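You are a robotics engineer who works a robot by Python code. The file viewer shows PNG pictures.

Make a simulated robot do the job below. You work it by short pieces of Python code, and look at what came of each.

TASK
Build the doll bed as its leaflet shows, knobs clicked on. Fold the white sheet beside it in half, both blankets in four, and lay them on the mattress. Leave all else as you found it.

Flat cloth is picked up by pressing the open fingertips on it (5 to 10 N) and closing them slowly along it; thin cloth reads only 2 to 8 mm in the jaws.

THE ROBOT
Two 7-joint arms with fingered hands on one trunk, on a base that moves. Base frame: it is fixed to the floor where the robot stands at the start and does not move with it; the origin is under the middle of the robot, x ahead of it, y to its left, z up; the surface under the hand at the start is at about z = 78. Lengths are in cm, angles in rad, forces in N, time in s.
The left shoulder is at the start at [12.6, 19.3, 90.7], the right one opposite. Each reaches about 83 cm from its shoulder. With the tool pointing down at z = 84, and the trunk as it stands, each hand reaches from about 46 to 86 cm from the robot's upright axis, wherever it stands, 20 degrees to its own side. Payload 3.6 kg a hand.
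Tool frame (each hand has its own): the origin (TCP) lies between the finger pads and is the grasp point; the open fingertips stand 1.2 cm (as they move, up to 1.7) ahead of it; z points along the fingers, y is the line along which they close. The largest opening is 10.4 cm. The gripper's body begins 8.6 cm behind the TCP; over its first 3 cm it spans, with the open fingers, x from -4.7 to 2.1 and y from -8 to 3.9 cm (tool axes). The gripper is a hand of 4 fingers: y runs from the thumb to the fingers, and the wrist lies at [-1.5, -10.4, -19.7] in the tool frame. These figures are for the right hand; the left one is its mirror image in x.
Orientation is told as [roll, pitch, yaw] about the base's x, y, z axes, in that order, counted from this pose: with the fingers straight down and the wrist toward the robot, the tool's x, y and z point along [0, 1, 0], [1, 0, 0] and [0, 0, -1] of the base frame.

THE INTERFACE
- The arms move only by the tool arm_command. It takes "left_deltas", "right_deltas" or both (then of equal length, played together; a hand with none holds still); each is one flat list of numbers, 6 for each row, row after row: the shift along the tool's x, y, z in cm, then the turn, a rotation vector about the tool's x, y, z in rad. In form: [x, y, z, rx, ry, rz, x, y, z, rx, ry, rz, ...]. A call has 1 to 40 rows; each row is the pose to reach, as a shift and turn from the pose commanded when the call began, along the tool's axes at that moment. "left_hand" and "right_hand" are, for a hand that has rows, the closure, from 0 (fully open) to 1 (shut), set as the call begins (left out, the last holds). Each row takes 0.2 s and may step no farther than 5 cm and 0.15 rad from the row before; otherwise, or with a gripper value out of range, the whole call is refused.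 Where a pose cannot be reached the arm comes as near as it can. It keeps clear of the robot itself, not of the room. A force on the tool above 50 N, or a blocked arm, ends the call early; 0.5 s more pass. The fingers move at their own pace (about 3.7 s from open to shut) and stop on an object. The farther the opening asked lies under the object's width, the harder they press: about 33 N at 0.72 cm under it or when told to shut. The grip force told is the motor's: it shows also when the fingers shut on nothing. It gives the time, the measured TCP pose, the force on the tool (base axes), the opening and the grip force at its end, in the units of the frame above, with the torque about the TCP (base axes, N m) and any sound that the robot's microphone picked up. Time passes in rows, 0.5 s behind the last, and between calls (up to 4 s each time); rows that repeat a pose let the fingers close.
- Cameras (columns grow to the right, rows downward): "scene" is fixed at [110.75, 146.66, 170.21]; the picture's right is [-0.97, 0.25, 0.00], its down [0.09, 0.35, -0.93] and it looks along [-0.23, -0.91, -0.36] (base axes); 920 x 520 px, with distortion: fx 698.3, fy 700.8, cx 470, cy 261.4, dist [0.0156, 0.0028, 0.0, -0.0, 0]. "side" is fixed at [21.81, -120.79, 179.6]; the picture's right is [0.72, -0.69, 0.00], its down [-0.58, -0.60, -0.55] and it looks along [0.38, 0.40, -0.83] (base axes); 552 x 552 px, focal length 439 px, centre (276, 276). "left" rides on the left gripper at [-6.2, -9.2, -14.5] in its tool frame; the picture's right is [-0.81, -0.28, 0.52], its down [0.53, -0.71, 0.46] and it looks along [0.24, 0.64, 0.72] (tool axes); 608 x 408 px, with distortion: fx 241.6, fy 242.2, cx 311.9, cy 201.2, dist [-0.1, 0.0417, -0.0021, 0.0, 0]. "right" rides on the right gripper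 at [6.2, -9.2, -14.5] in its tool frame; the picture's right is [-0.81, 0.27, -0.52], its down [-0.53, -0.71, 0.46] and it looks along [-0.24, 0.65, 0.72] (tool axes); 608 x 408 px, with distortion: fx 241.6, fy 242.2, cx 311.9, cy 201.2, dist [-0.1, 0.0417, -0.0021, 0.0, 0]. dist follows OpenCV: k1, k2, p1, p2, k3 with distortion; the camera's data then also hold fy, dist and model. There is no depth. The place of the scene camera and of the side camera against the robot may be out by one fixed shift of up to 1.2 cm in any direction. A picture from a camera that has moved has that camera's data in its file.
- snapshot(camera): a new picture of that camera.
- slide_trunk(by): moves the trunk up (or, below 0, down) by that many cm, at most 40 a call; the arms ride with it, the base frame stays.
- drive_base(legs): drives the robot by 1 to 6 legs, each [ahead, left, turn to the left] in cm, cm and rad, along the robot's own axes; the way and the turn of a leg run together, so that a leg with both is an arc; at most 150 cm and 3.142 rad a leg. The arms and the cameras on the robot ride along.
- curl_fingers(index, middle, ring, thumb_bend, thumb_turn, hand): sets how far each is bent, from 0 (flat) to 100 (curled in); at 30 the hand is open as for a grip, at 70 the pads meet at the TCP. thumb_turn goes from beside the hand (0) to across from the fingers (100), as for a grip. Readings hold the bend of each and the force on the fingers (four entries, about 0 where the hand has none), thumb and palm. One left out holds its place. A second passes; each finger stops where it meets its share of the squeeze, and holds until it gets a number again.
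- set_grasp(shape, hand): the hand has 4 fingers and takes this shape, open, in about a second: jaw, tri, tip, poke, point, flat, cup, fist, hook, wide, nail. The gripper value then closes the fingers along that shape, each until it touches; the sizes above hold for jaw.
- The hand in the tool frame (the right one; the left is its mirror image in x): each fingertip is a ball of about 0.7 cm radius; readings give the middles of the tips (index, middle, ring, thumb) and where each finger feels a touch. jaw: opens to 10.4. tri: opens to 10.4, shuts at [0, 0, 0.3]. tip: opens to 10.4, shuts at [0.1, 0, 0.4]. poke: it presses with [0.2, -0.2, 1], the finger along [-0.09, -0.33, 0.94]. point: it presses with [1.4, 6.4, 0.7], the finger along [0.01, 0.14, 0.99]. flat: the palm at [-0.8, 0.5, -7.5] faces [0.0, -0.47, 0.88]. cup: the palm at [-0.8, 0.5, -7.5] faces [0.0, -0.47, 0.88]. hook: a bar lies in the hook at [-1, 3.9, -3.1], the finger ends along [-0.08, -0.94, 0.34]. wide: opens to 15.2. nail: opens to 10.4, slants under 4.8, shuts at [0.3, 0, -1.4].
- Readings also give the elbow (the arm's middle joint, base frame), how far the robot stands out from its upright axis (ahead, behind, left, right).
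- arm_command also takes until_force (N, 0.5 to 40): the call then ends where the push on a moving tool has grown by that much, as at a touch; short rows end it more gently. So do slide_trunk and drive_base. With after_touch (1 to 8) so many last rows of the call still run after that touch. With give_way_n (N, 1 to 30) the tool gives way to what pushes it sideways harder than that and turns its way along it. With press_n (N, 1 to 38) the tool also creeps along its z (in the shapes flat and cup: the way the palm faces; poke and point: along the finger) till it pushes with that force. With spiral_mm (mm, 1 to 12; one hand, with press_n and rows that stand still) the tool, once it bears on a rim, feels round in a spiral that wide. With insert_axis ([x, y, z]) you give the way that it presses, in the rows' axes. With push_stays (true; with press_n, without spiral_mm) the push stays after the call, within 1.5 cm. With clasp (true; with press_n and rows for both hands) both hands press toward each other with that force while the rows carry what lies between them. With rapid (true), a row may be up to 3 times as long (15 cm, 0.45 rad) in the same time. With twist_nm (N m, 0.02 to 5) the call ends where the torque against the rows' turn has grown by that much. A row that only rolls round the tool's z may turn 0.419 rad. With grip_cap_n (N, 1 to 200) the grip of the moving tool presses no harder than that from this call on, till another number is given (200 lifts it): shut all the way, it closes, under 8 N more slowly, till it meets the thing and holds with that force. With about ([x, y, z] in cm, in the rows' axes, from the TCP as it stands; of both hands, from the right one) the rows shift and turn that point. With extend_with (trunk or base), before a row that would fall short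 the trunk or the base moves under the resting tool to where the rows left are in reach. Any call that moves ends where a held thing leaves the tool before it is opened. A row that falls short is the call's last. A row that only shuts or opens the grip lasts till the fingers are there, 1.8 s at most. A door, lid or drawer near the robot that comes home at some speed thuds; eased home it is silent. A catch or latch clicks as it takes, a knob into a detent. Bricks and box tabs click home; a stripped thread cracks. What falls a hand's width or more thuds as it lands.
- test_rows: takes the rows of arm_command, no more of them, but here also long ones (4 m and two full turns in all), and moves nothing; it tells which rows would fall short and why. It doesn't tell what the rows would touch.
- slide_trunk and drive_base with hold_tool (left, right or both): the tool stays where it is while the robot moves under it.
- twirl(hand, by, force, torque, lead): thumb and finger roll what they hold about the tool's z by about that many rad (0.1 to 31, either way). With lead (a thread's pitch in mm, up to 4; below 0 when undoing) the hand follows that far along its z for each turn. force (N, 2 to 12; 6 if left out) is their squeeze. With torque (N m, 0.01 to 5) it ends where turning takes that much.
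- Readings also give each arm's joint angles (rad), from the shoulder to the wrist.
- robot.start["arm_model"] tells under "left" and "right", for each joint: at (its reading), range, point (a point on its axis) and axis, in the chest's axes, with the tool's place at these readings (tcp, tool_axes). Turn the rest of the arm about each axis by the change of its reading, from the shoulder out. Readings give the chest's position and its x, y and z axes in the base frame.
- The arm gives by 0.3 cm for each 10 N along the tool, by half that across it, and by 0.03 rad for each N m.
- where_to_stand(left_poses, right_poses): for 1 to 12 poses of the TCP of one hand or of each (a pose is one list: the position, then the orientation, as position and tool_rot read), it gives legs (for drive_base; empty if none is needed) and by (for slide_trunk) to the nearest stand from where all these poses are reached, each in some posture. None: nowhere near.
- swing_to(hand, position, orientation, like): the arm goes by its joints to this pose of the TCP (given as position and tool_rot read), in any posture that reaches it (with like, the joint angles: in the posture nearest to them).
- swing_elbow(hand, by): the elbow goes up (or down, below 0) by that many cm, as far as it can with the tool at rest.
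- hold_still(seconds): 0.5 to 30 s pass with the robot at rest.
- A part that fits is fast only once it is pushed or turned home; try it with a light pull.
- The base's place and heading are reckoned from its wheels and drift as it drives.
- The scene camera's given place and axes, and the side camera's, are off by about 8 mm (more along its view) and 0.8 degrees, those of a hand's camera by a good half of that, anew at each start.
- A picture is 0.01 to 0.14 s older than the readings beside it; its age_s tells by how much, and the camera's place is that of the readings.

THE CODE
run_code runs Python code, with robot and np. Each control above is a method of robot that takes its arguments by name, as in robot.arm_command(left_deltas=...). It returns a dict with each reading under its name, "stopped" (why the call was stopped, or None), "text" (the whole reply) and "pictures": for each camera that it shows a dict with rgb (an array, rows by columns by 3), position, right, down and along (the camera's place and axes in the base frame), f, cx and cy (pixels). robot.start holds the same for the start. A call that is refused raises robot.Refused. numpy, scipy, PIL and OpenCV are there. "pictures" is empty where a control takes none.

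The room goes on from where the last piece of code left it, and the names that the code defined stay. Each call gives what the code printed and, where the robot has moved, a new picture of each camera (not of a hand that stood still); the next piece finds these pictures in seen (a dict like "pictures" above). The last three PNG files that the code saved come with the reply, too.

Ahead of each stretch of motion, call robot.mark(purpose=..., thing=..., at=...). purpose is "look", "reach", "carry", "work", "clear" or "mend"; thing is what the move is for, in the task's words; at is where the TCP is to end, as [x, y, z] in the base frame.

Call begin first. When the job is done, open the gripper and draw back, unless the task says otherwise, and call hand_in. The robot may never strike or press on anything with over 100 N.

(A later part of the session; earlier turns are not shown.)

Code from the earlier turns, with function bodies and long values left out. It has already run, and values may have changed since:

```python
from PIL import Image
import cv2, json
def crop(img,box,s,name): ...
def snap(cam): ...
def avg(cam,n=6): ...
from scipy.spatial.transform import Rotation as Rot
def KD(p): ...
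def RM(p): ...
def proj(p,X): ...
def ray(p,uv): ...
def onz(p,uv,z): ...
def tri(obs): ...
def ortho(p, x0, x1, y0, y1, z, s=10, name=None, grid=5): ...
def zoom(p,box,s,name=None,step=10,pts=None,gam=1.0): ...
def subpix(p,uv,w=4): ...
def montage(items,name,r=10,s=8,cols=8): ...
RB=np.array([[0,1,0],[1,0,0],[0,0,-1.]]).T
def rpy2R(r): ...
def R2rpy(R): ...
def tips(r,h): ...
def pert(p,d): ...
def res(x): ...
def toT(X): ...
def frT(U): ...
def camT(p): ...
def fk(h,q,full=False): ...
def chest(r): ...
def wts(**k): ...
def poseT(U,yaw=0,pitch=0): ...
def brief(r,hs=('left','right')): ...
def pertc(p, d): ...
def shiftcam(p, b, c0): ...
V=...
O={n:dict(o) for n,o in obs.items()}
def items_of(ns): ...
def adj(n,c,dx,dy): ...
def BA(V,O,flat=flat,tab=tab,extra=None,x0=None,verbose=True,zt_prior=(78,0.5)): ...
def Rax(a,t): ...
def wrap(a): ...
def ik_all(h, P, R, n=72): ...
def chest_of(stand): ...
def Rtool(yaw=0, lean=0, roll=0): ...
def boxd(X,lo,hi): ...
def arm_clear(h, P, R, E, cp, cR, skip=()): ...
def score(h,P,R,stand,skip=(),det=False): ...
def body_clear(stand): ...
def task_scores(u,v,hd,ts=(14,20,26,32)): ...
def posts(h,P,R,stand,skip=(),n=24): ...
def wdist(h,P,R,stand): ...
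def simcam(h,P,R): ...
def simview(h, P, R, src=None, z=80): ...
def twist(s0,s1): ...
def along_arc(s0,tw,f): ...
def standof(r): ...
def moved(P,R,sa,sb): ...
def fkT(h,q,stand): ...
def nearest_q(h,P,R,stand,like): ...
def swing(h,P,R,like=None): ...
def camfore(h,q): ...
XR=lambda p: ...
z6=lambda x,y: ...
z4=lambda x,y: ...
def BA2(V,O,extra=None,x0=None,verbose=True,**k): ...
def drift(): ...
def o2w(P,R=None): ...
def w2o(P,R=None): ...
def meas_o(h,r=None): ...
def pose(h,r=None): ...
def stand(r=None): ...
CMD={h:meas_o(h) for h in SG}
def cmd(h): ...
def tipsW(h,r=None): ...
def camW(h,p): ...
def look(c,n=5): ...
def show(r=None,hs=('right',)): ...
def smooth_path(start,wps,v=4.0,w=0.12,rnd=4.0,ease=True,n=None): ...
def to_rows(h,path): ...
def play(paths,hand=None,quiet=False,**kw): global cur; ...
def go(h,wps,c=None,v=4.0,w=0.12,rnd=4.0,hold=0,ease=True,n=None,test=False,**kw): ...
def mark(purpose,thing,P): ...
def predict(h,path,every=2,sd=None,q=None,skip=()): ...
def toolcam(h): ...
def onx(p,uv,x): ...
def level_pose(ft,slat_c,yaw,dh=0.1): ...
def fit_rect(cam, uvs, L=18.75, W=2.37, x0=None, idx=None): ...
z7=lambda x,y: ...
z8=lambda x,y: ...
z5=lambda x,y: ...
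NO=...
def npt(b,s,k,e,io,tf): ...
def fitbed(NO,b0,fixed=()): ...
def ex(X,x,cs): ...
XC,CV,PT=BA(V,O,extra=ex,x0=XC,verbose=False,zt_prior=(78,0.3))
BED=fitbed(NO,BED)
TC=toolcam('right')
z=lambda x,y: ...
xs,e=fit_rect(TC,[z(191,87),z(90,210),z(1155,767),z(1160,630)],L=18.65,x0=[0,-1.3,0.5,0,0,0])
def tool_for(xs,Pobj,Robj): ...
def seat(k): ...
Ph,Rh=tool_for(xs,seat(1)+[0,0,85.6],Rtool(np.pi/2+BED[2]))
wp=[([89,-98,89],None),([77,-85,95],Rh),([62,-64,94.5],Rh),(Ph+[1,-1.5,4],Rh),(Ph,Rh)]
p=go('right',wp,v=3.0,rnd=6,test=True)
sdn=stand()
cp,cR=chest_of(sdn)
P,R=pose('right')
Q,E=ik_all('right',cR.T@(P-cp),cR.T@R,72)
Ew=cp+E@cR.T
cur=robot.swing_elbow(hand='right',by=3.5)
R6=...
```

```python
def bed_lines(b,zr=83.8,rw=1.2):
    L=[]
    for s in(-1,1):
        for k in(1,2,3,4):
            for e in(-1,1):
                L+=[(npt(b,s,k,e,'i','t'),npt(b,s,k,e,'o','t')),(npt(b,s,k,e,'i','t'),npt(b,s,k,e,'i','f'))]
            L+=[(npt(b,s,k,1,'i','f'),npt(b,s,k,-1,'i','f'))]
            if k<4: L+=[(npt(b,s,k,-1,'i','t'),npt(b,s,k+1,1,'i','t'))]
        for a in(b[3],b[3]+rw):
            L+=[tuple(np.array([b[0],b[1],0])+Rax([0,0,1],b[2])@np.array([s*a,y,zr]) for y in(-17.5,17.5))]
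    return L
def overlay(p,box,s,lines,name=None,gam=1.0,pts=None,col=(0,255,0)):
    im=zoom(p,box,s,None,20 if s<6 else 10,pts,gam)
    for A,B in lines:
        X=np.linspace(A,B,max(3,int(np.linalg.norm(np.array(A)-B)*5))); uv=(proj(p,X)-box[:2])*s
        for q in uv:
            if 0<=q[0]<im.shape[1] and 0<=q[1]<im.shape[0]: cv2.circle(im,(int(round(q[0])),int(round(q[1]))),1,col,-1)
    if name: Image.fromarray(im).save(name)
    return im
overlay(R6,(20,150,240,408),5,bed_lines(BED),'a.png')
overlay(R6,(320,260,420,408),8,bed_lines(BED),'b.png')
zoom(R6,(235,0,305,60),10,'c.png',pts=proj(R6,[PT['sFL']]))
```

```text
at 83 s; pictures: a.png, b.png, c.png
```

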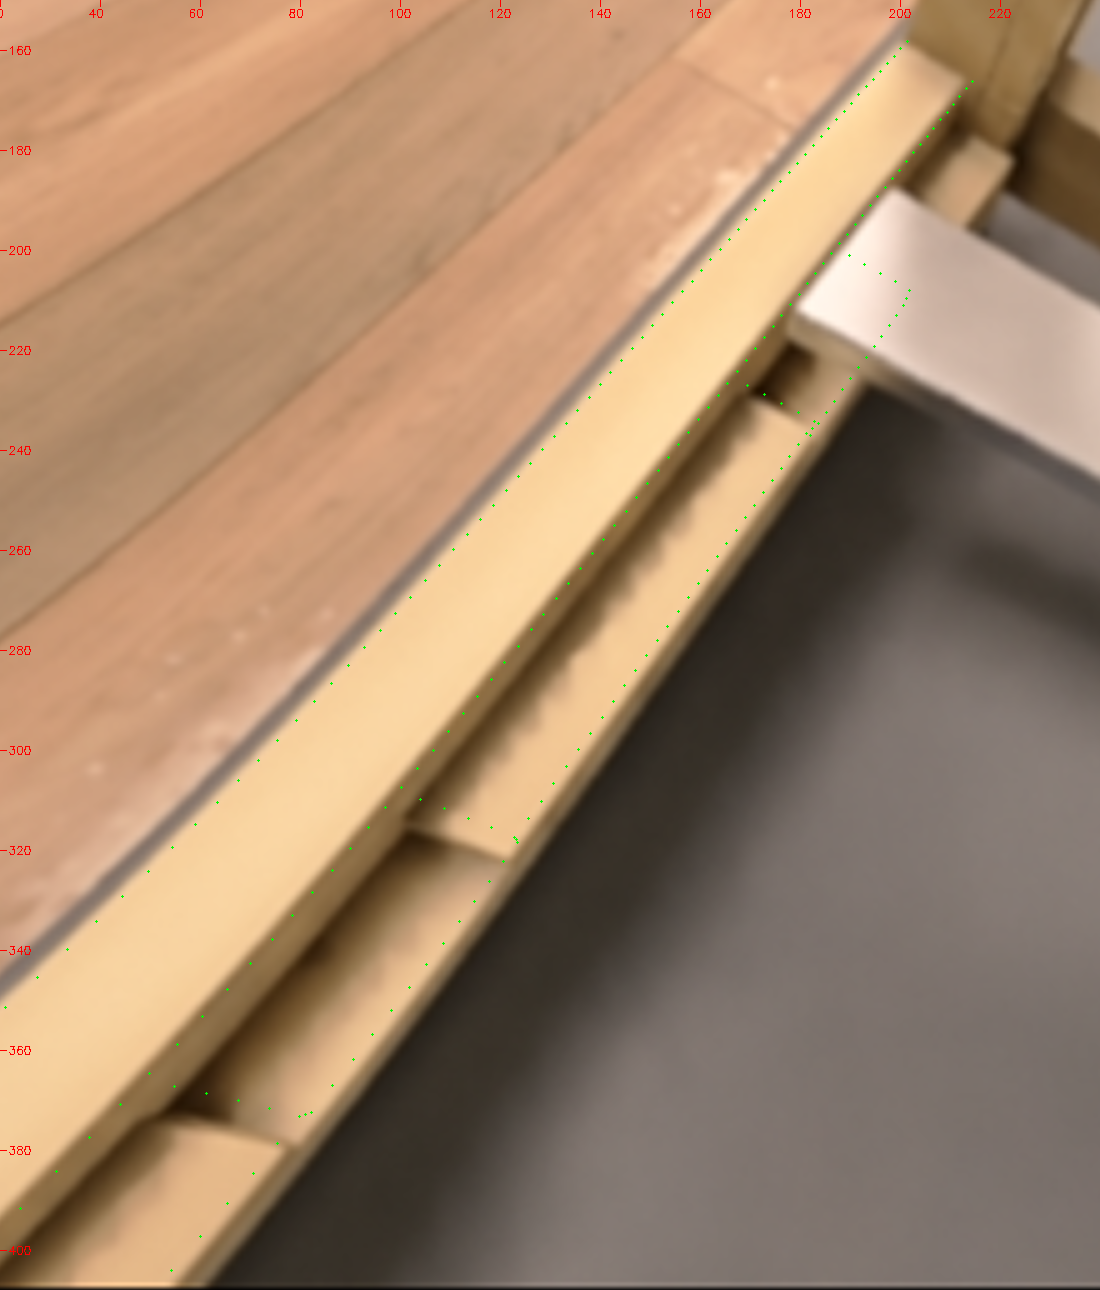

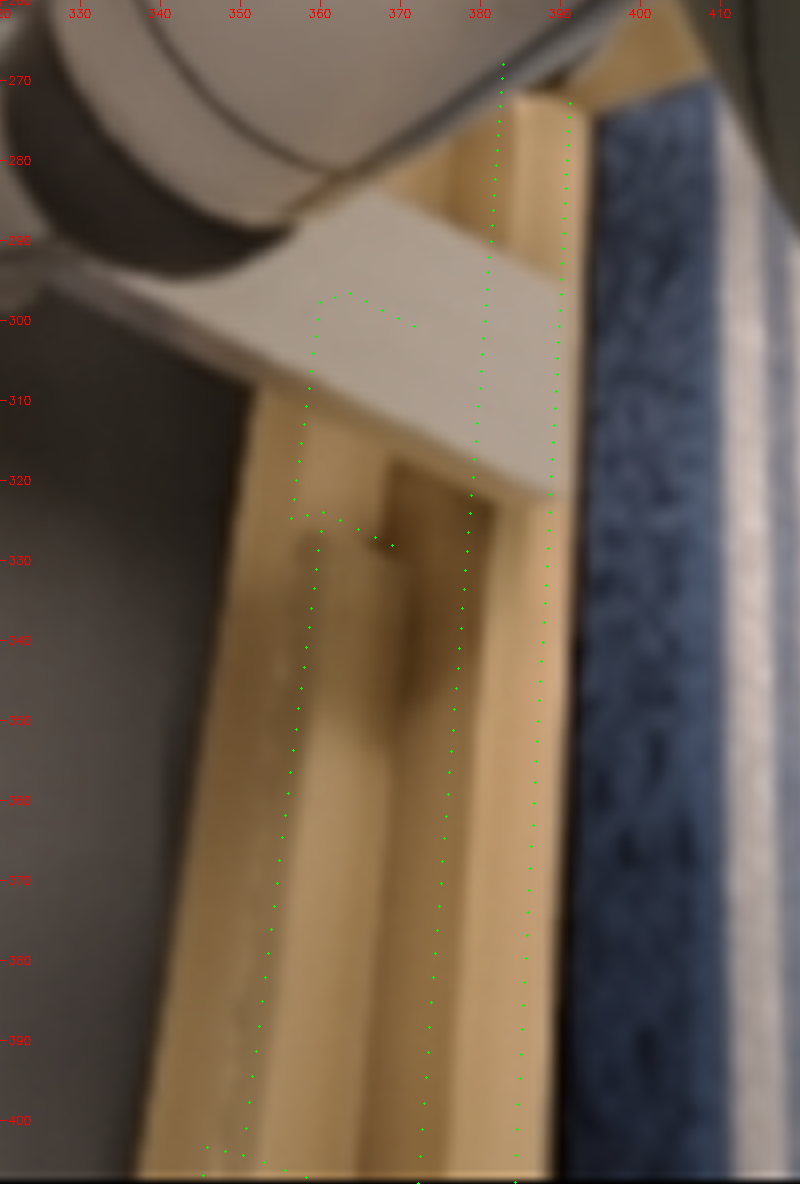

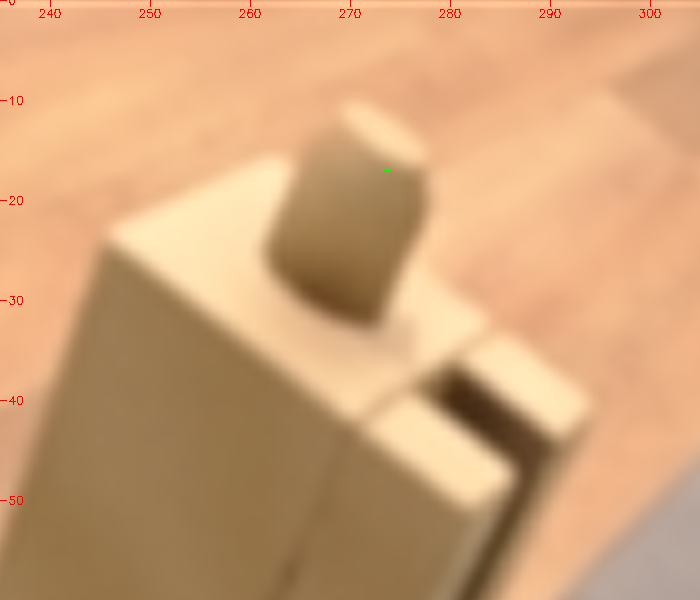

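```python
V['R6']=('R',camT(R6['raw']),1)
new={'wFR':(246,151),'wFL':(301.5,71),'pFR':(312.3,63),'pFL':(337.5,41),'pBR':(396.7,136),'sFL':(273.5,13.3)}
for n,uv in new.items(): O[n]['R6']=uv
montage([(n,R6,uv) for n,uv in new.items()],'a.png',cols=6,s=10)
XC,CV,PT=BA(V,O,extra=ex,x0=XC,verbose=False,zt_prior=(78,0.3))
print({n:np.round(proj(CV['R6'],PT[n])[0]-uv,1) for n,uv in new.items()},[PT[n] for n in('sFL','sBL','sFR','sBR')])
za=lambda x,y:(20+x/5,150+y/5); zb=lambda x,y:(320+x/8,260+y/8)
NO+=[('R6',-1,1,-1,'i','t',za(812,429)),('R6',-1,1,-1,'o','t',za(750,398)),('R6',-1,2,1,'i','t',za(511,860)),('R6',-1,2,1,'o','t',za(410,827)),('R6',-1,2,-1,'i','t',za(287,1149)),('R6',-1,2,-1,'o','t',za(160,1114)),('R6',1,1,-1,'i','t',zb(305,532)),('R6',1,1,-1,'o','t',zb(402,557))]
BED=fitbed(NO,BED)
R6=CV['R6']
for zz in(83.7,83.9,84.1): print(zz,onz(R6,[za(967,85),za(400,790),za(0,1220),zb(516,95),zb(495,510),zb(445,1180),za(905,40),za(0,995),zb(592,115),zb(550,1180)],zz)[:,0])
overlay(R6,(20,150,240,408),5,bed_lines(BED,83.9),'b.png')
overlay(R6,(320,260,420,408),8,bed_lines(BED,83.9),'c.png')
```

```text
cost 89.0 ztable 77.93
S [-0.77  0.65  0.02] [-0.48 -0.14  0.08]
C [0.37 0.18 0.08] [ 0.39 -0.   -0.25]
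L [-0.19 -0.42 -0.57] [-0.36  0.01 -0.3 ]
R [ 0.02 -0.31 -0.72] [-0.22 -0.02 -0.22]
stand 1 [-0.29  1.81] -0.0017
{'wFR': array([-0.3, -0.1]), 'wFL': array([ 0.1, -0. ]), 'pFR': array([-1. , -0.5]), 'pFL': array([ 0.4, -0. ]), 'pBR': array([0.1, 0.1]), 'sFL': array([0.4, 0.2])} [array([ 37.81, -43.24,  95.79]), array([ 57.46, -43.33,  95.72]), array([ 37.67, -80.54,  91.32]), array([ 57.45, -80.54,  91.26])]
bed cu,cv,yaw,a,b,zb,zf,pitch,w [ 47.645 -61.969  -0.002   9.353   8.317  82.752  82.272   8.576   2.579] rms 0.62 max 3.1
83.7 [38.19 38.17 38.11 57.42 57.51 57.45 36.96 36.85 58.79 58.78]
83.9 [38.22 38.21 38.14 57.23 57.32 57.26 37.01 36.91 58.58 58.58]
84.1 [38.26 38.24 38.18 57.04 57.13 57.07 37.07 36.96 58.37 58.37]
at 83 s; pictures: a.png, b.png, c.png
```

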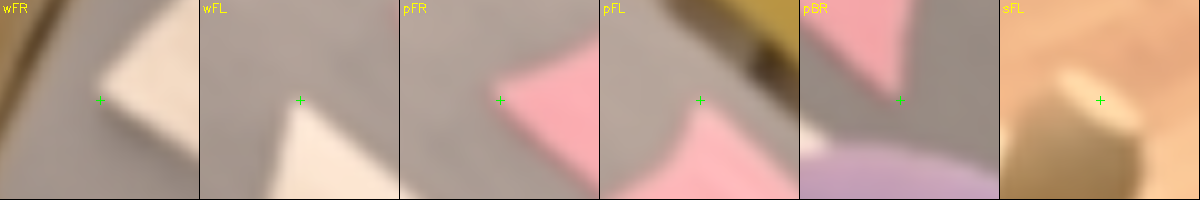

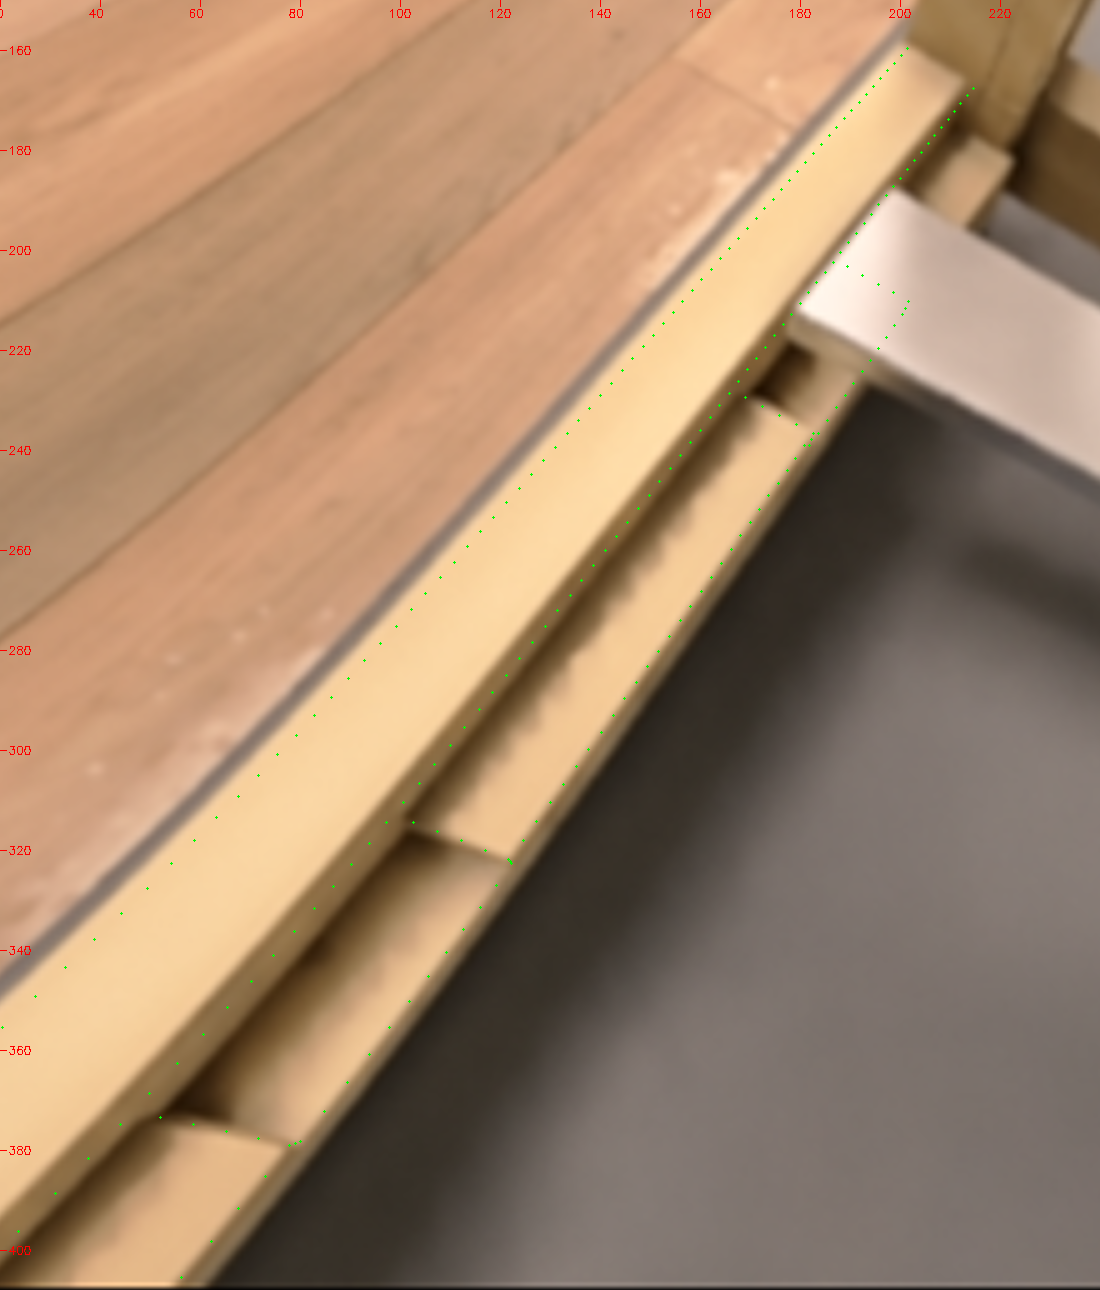

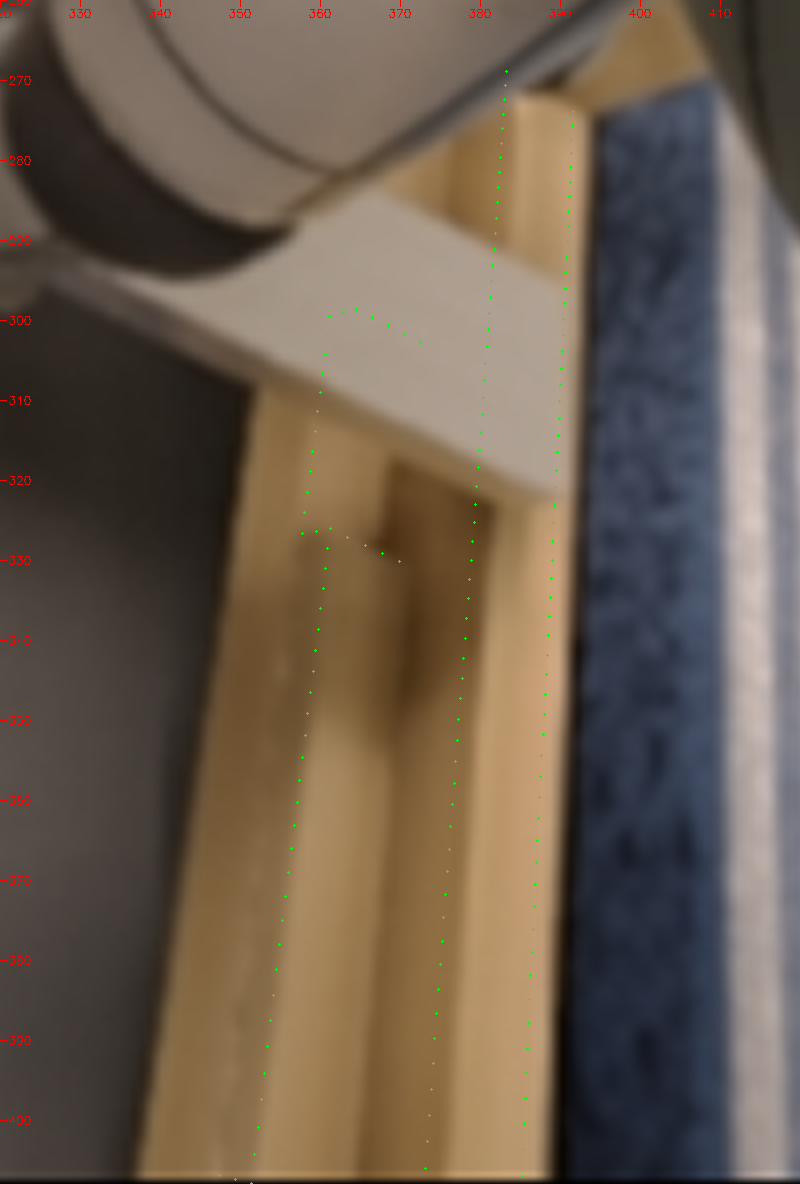

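```python
TC=toolcam('right')
uv=[za(893,186),za(793,311),zb(570,502),zb(575,288)]
xs,e=fit_rect(TC,uv,L=18.7,x0=xs); print(xs[:3],np.degrees(xs[3:]),e)
BED[0]=47.68
CMD['right']=meas_o('right')
Ph,Rh=tool_for(xs,seat(1)+[0,0,84.95],Rtool(np.pi/2+BED[2])); print(Ph,R2rpy(Rh))
go('right',[(Ph,Rh)],v=0.5,w=0.02,until_force=2)
R7=look('right',6)
def slat_lines(xs,h='right',L=18.7,W=2.36,T=0.7):
    P,R=pose(h); Ro=R@Rot.from_rotvec(xs[3:]).as_matrix(); Po=P+R@xs[:3]
    c=[Po+Ro@np.array([a*L/2,b*W/2,t]) for t in(0,T) for a,b in((1,1),(1,-1),(-1,-1),(-1,1))]
    print('slat top corners',np.array(c[:4]))
    return [(c[i],c[(i+1)%4]) for i in range(4)]+[(c[5],c[6])]
sl=slat_lines(xs)
Image.fromarray(np.hstack([overlay(R7,(155,165,225,250),9,sl),overlay(R7,(345,265,415,350),9,sl)])).save('a.png')
Image.fromarray(np.hstack([overlay(R7,(155,165,225,250),9,bed_lines(BED,84.05)),overlay(R7,(345,265,415,350),9,bed_lines(BED,84.05))])).save('b.png')
```

```text
[ 0.08 -1.18  0.51] [ 2.7   0.19 -1.76] 0.21689273253451802
[ 47.82 -47.95  85.52] [-0.   -0.05  1.54]
t 83.6 stopped: None | trunk 19.9
 right P [ 47.84 -48.    85.5 ] rpy [ 0.    -0.045  1.534] F [0.1  0.02 0.3 ] Tq [-0.04  0.01 -0.01] w 1.68 g 8.7 ff [5.4, 3.5, 0.0, 0.0, 8.5, 0.0]
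   q [ 1.98 -0.03 -1.59  1.49  1.   -0.97  0.68] elb [ 60.51 -85.9  106.  ] camfore [-5.5  7.7]
  > right_touch: [[0.95, -0.12, 0.72], [-0.52, -0.13, 0.71], -, [-0.14, -2.43, 0.59]]
  > right joints allow a turn about the tool's z of: [1.222, -1.222]
  > stops so far: 1
slat top corners [[ 38.37 -47.92  84.96]
 [ 38.36 -50.28  84.96]
 [ 57.06 -50.39  84.91]
 [ 57.07 -48.03  84.91]]
at 84 s; pictures: scene, right, side, a.png, b.png
```

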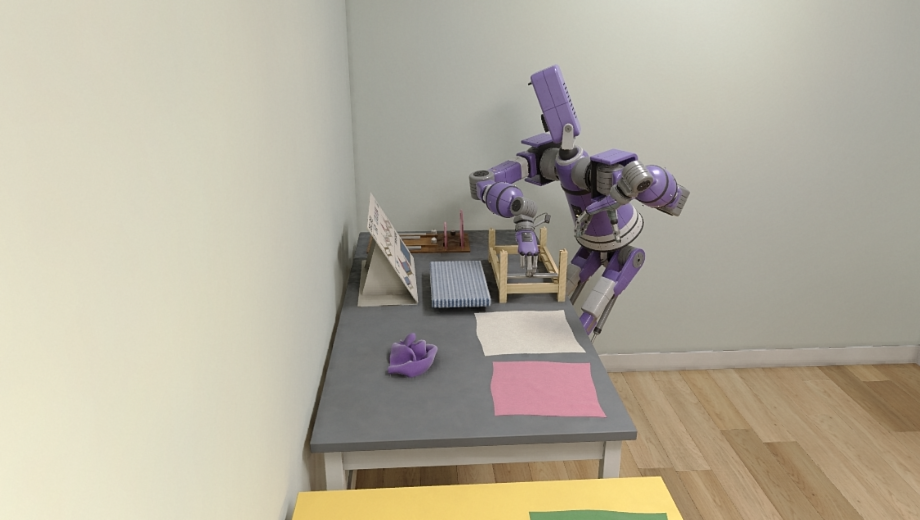

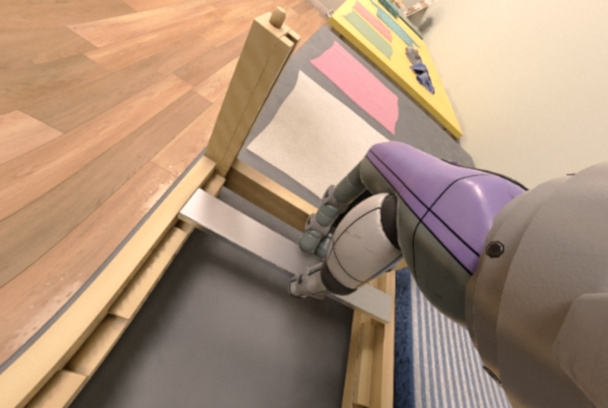

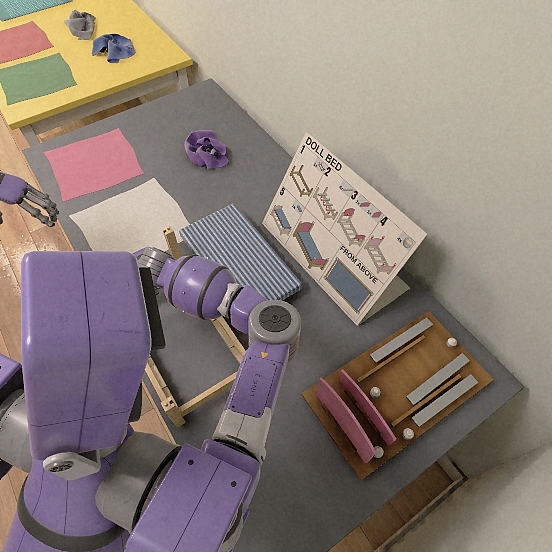

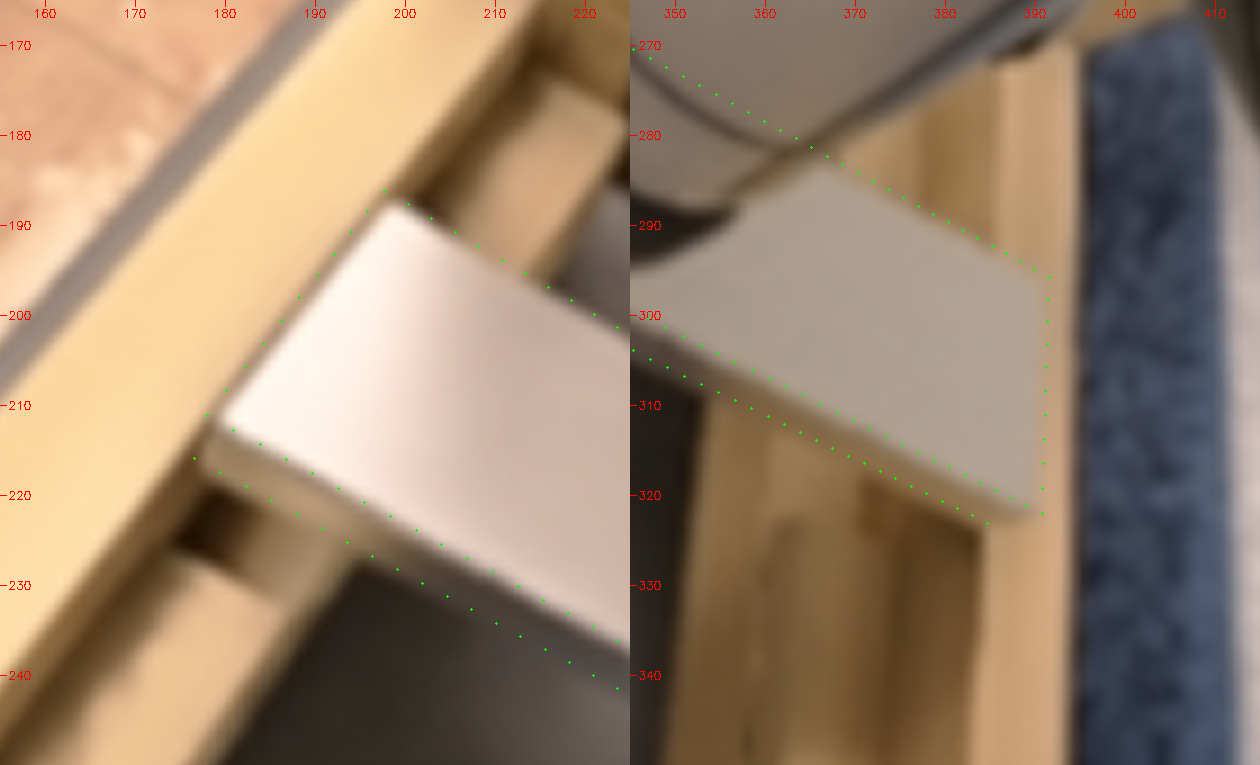

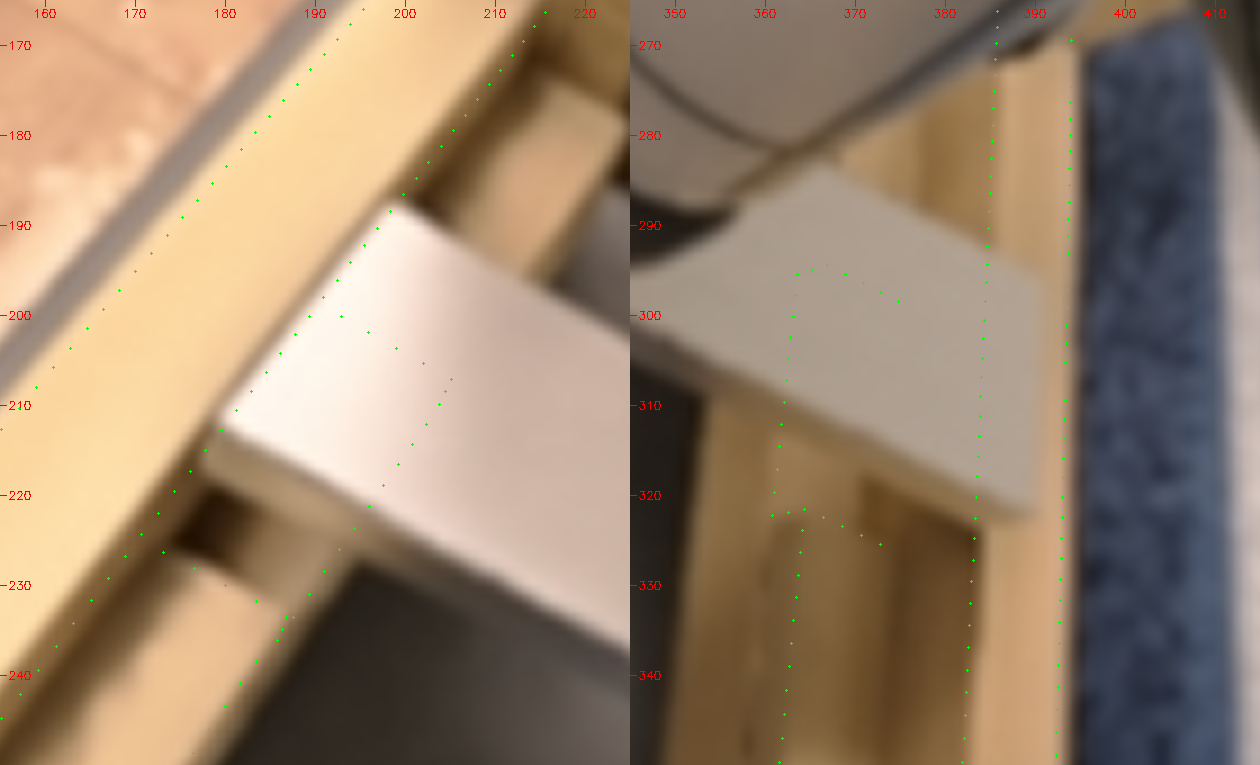

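```python
go('right',[(Ph+[-0.03,0.03,-2.4],Rh)],v=0.2,ease=False,until_force=1.5)
R8=look('right',6); sl=slat_lines(xs)
Image.fromarray(np.hstack([overlay(R8,(155,165,225,250),9,sl),overlay(R8,(345,265,415,350),9,sl)])).save('a.png')
```

```text
t 86.6 stopped: stopped in row 13 (right hand): the force on the tool changed by as much as was asked; the commanded pose now lies on the row's line, as far along as the tool got | trunk 20.1
 right P [ 47.77 -47.94  83.58] rpy [ 0.    -0.045  1.536] F [-0.2  -0.03  0.6 ] Tq [-0.01 -0.01 -0.01] w 1.68 g 8.7 ff [5.6, 3.6, 0.0, 0.1, 8.6, 0.0]
   q [ 1.95 -0.04 -1.63  1.47  0.97 -0.93  0.69] elb [ 60.2  -85.85 105.3 ] camfore [-5.7  7.6]
  > right_touch: [[0.95, -0.16, 0.68], [-0.54, -0.06, 0.69], -, [-0.18, -2.49, 0.6]]
  > right joints allow a turn about the tool's z of: [1.222, -1.222]
  > stops so far: 1
  > stopped in row 13 (right hand): the force on the tool changed by as much as was asked; the commanded pose now lies on the row's line, as far along as the tool got
slat top corners [[ 38.3  -47.88  83.04]
 [ 38.29 -50.24  83.04]
 [ 56.99 -50.31  82.99]
 [ 57.   -47.95  82.99]]
at 87 s; pictures: scene, right, side, a.png
```

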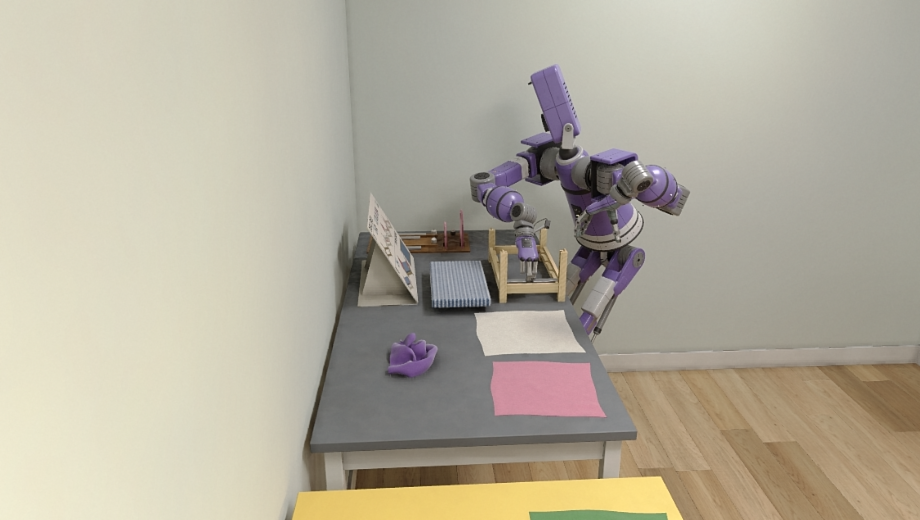

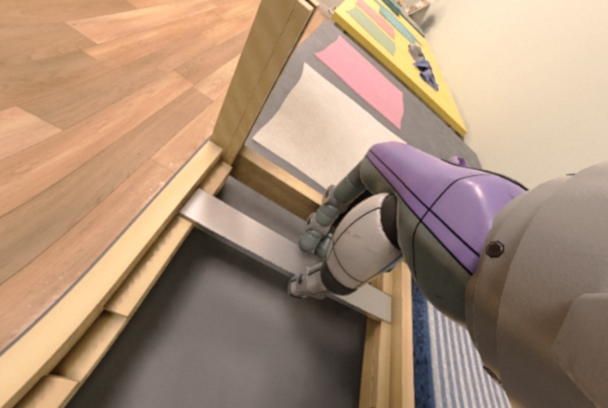

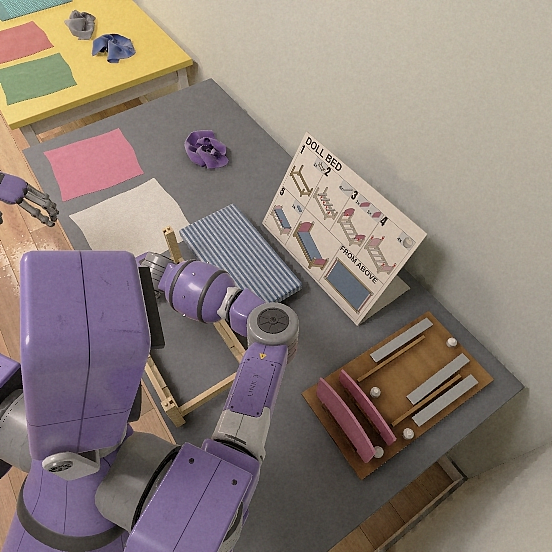

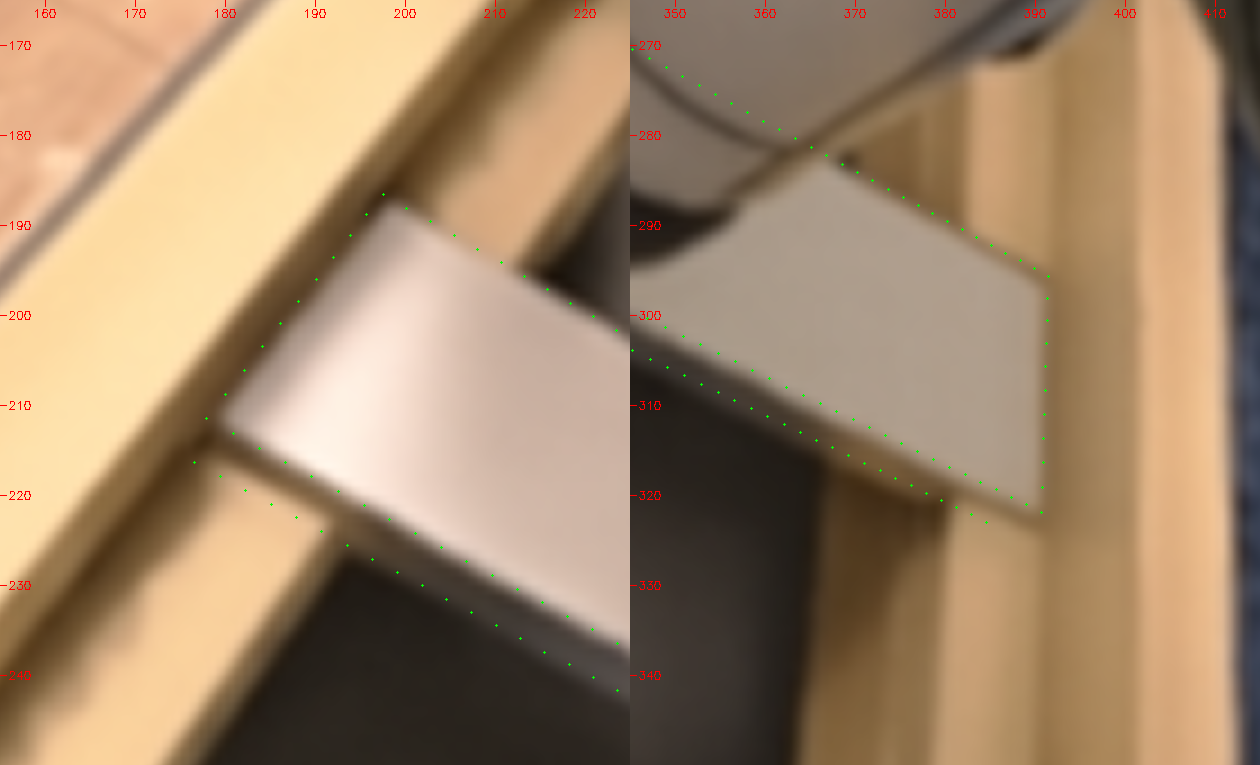

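```python
mark('clear','first slat',[48,-48,90])
CMD['right']=meas_o('right')
cur=robot.curl_fingers(thumb_bend=45,hand='right')
P,R=cmd('right')
go('right',[(P+[0,0.25,0.3],R),(P+[0.3,0,4.5],R)],v=1.5,rnd=0.5,quiet=True)
R9=look('right',6); overlay(R9,(60,160,440,408),3.5,bed_lines(BED,84.05),'a.png'); print(cur['right_fingertips'])
RA=Rax([0,0,1],np.pi/2+0.012)@RB@Rax([1,0,0],0.08)
wp=[([52,-55,93],None),([64,-66,95],RA),([78,-86,95],RA),([90,-101,88],RA),([92.3,-103.6,82.5],RA)]
p=go('right',wp,v=3.6,rnd=6,test=True); predict('right',p,3)
```

```text
[[0.46, -0.05, 0.07], [-1.01, 0.06, -0.11], [-2.43, -1.43, -5.42], [-0.04, -4.03, 0.25]]
27 every row is in reach
right fingertips at the last pose, as now bent (base frame): [[72.6, -119.7, 82.6], [74.1, -119.8, 82.7], [75.4, -121.1, 88.1], [72.4, -123.8, 82.6]]
0 [ 48.21 -48.21  88.27] [ 2.01 -0.03 -1.55  1.48  1.06 -1.    0.65] elb [ 60.56 -86.26 107.5 ] room 7.5 self 3.1 dq 0.02 cam [-5.2  7.9]
3 [ 50.45 -52.22  91.07] [ 2.06  0.12 -1.51  1.65  1.11 -1.05  0.65] elb [ 63.33 -90.01 108.93] room 10.9 self 4.4 dq 0.08 cam [-5.1  8. ]
6 [ 56.74 -59.34  93.79] [ 2.09  0.37 -1.44  1.78  1.28 -1.11  0.46] elb [ 66.51 -97.21 110.16] room 12.2 self 7.2 dq 0.09 cam [-3.7  8.7]
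9 [ 64.23 -66.52  94.94] [ 2.08  0.58 -1.37  1.76  1.48 -1.19  0.16] elb [  67.68 -103.78  110.37] room 12.4 self 9.8 dq 0.10 cam [-1.1  9.4]
12 [ 70.31 -75.02  95.  ] [ 2.04  0.84 -1.31  1.79  1.6  -1.21 -0.08] elb [  67.18 -111.81  109.77] room 11.8 self 12.8 dq 0.09 cam [0.8 9.4]
15 [ 76.31 -83.59  95.  ] [ 1.99  1.03 -1.24  1.71  1.73 -1.26 -0.38] elb [  65.39 -117.77  109.37] room 8.7 self 15.0 dq 0.10 cam [3.1 9. ]
18 [ 82.41 -91.52  92.43] [ 1.87  1.13 -1.14  1.5   1.81 -1.31 -0.71] elb [  63.94 -120.64  108.15] room 5.9 self 16.0 dq 0.11 cam [5.1 8. ]
21 [ 88.55 -99.19  88.83] [ 1.84  1.12 -1.15  1.13  1.88 -1.37 -1.07] elb [  64.03 -120.33  107.51] room 6.2 self 15.9 dq 0.14 cam [6.7 6.7]
24 [  91.79 -103.03   83.71] [ 1.8   1.01 -1.17  0.78  1.92 -1.38 -1.35] elb [  65.08 -117.56  105.99] room 8.9 self 14.9 dq 0.09 cam [7.  6.4]
26 [  92.3 -103.6   82.5] [ 1.79  0.98 -1.17  0.69  1.92 -1.39 -1.41] elb [  65.38 -116.59  105.58] room 8.6 self 14.5 dq 0.02 cam [7.  6.4]
at 89 s; pictures: scene, right, side, a.png
```

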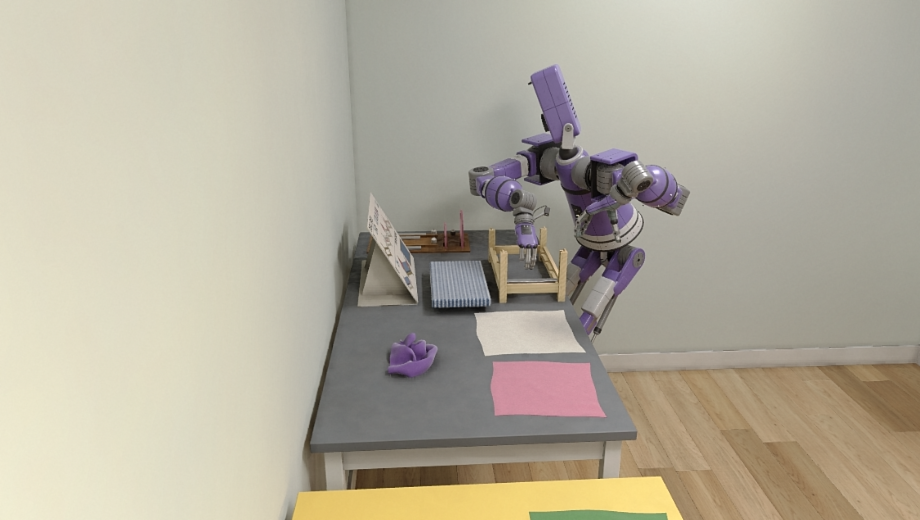

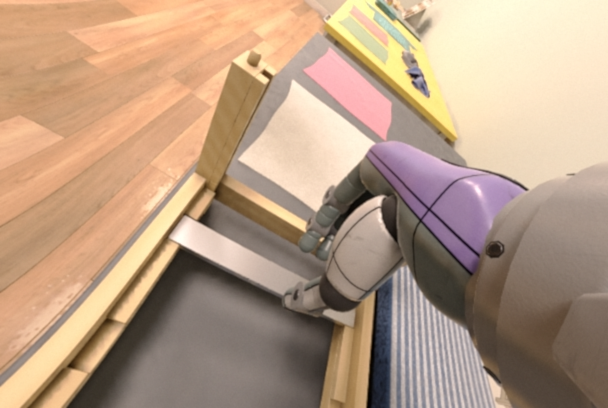

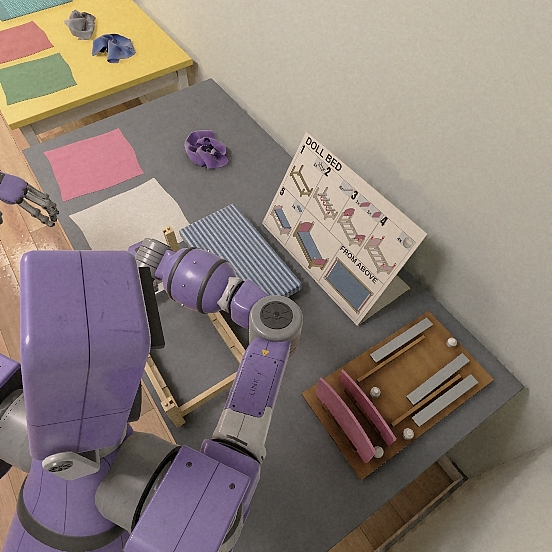

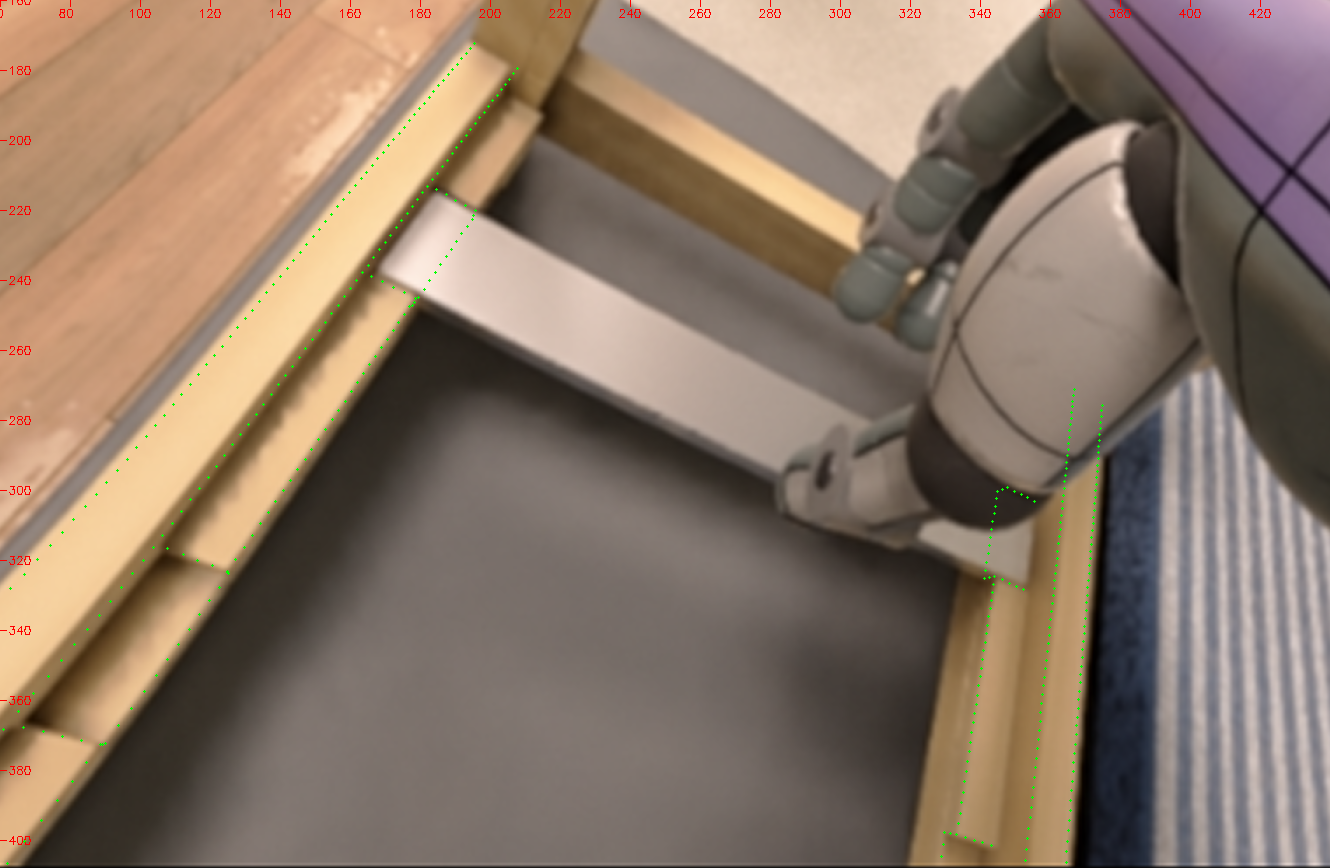

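```python
mark('reach','second slat',[92.3,-103.6,80.3])
go('right',wp,v=3.6,rnd=6)
Rk=look('right',4); ortho(Rk,76,104,-114,-90,79.57,30,'a.png',grid=2); print(tipsW('right'))
```

```text
t 95.1 stopped: None | trunk 20.1
 right P [  92.27 -103.69   82.53] rpy [0.002 0.082 1.585] F [-0.21  0.06  0.6 ] Tq [-0.04 -0.02 -0.03] w 2.61 g 0.0 ff [0.0, 0.0, 0.1, 0.0, 0.1, 0.1]
   q [ 1.85  1.   -1.31  0.69  2.02 -1.36 -1.44] elb [  65.39 -116.42  106.4 ] camfore [6.8 6.6]
  > right joints allow a turn about the tool's z of: [3.491, -0.175]
  > stops so far: 1
[[  91.81 -103.75   82.47]
 [  93.28 -103.6    82.63]
 [  94.73 -104.63   88.04]
 [  92.37 -107.72   82.61]]
at 95 s; pictures: scene, right, side, a.png
```

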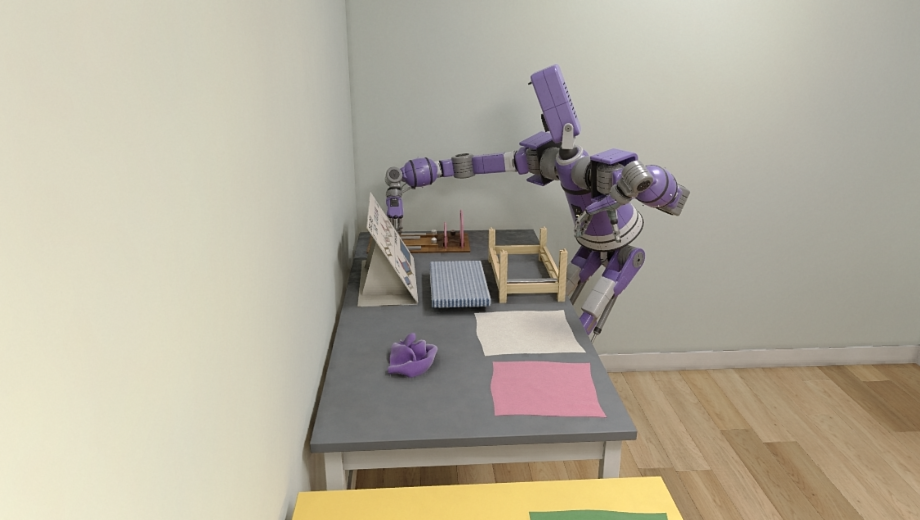

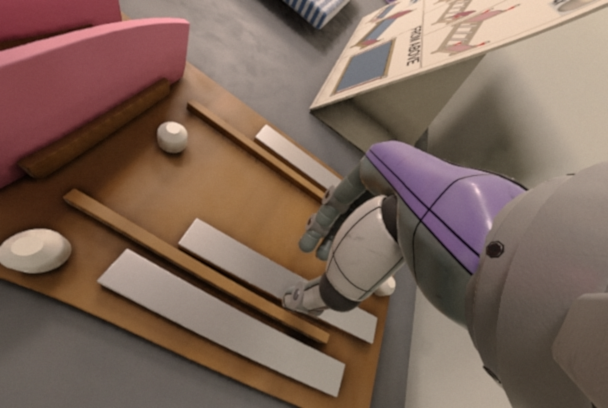

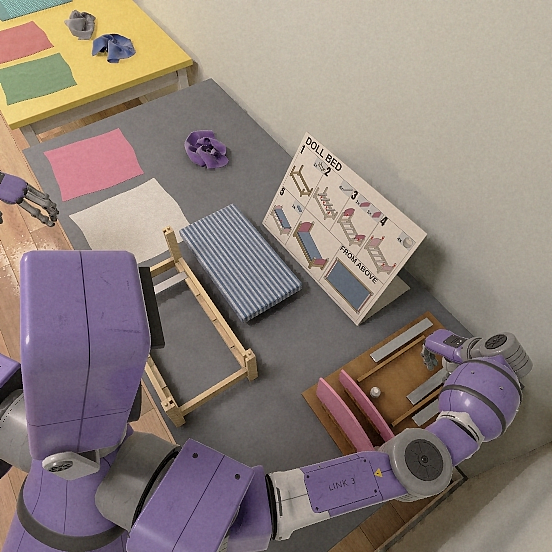

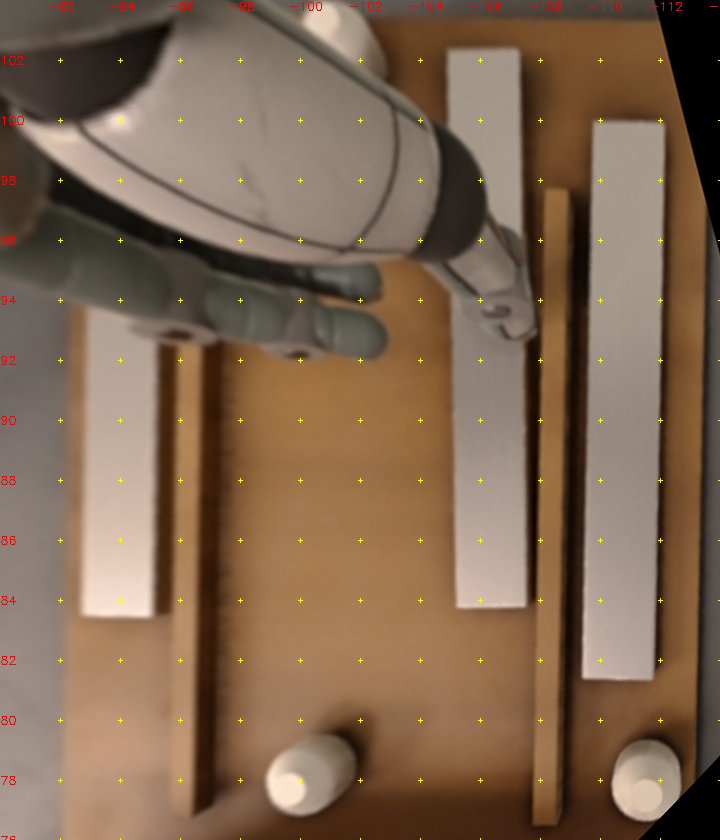

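```python
CMD['right']=meas_o('right')
go('right',[([92.8,-103.5,81.2],RA),([92.8,-103.5,79.9],RA)],v=0.3,rnd=0.3,ease=False,until_force=2)
print(tipsW('right'))
```

```text
t 97.9 stopped: stopped in row 10 (right hand): the force on the tool changed by as much as was asked; the commanded pose now lies on the row's line, as far along as the tool got | trunk 20.1
 right P [  92.81 -103.51   80.3 ] rpy [0.    0.086 1.583] F [-0.16 -0.23  4.4 ] Tq [-0.15  0.   -0.02] w 2.31 g 2.2 ff [0.0, 0.2, 0.0, 0.1, 4.1, 0.0]
   q [ 1.82  0.93 -1.29  0.56  2.01 -1.36 -1.51] elb [  65.95 -114.39  105.3 ] camfore [6.7 6.7]
  > right_touch: [-, -, -, [0.05, -3.6, 1.04]]
  > right joints allow a turn about the tool's z of: [3.316, 0.0]
  > stops so far: 1
  > stopped in row 10 (right hand): the force on the tool changed by as much as was asked; the commanded pose now lies on the row's line, as far along as the tool got
[[  92.35 -103.58   80.23]
 [  93.82 -103.43   80.4 ]
 [  95.25 -104.44   85.82]
 [  92.91 -107.2    80.17]]
at 98 s; pictures: scene, right, side
```

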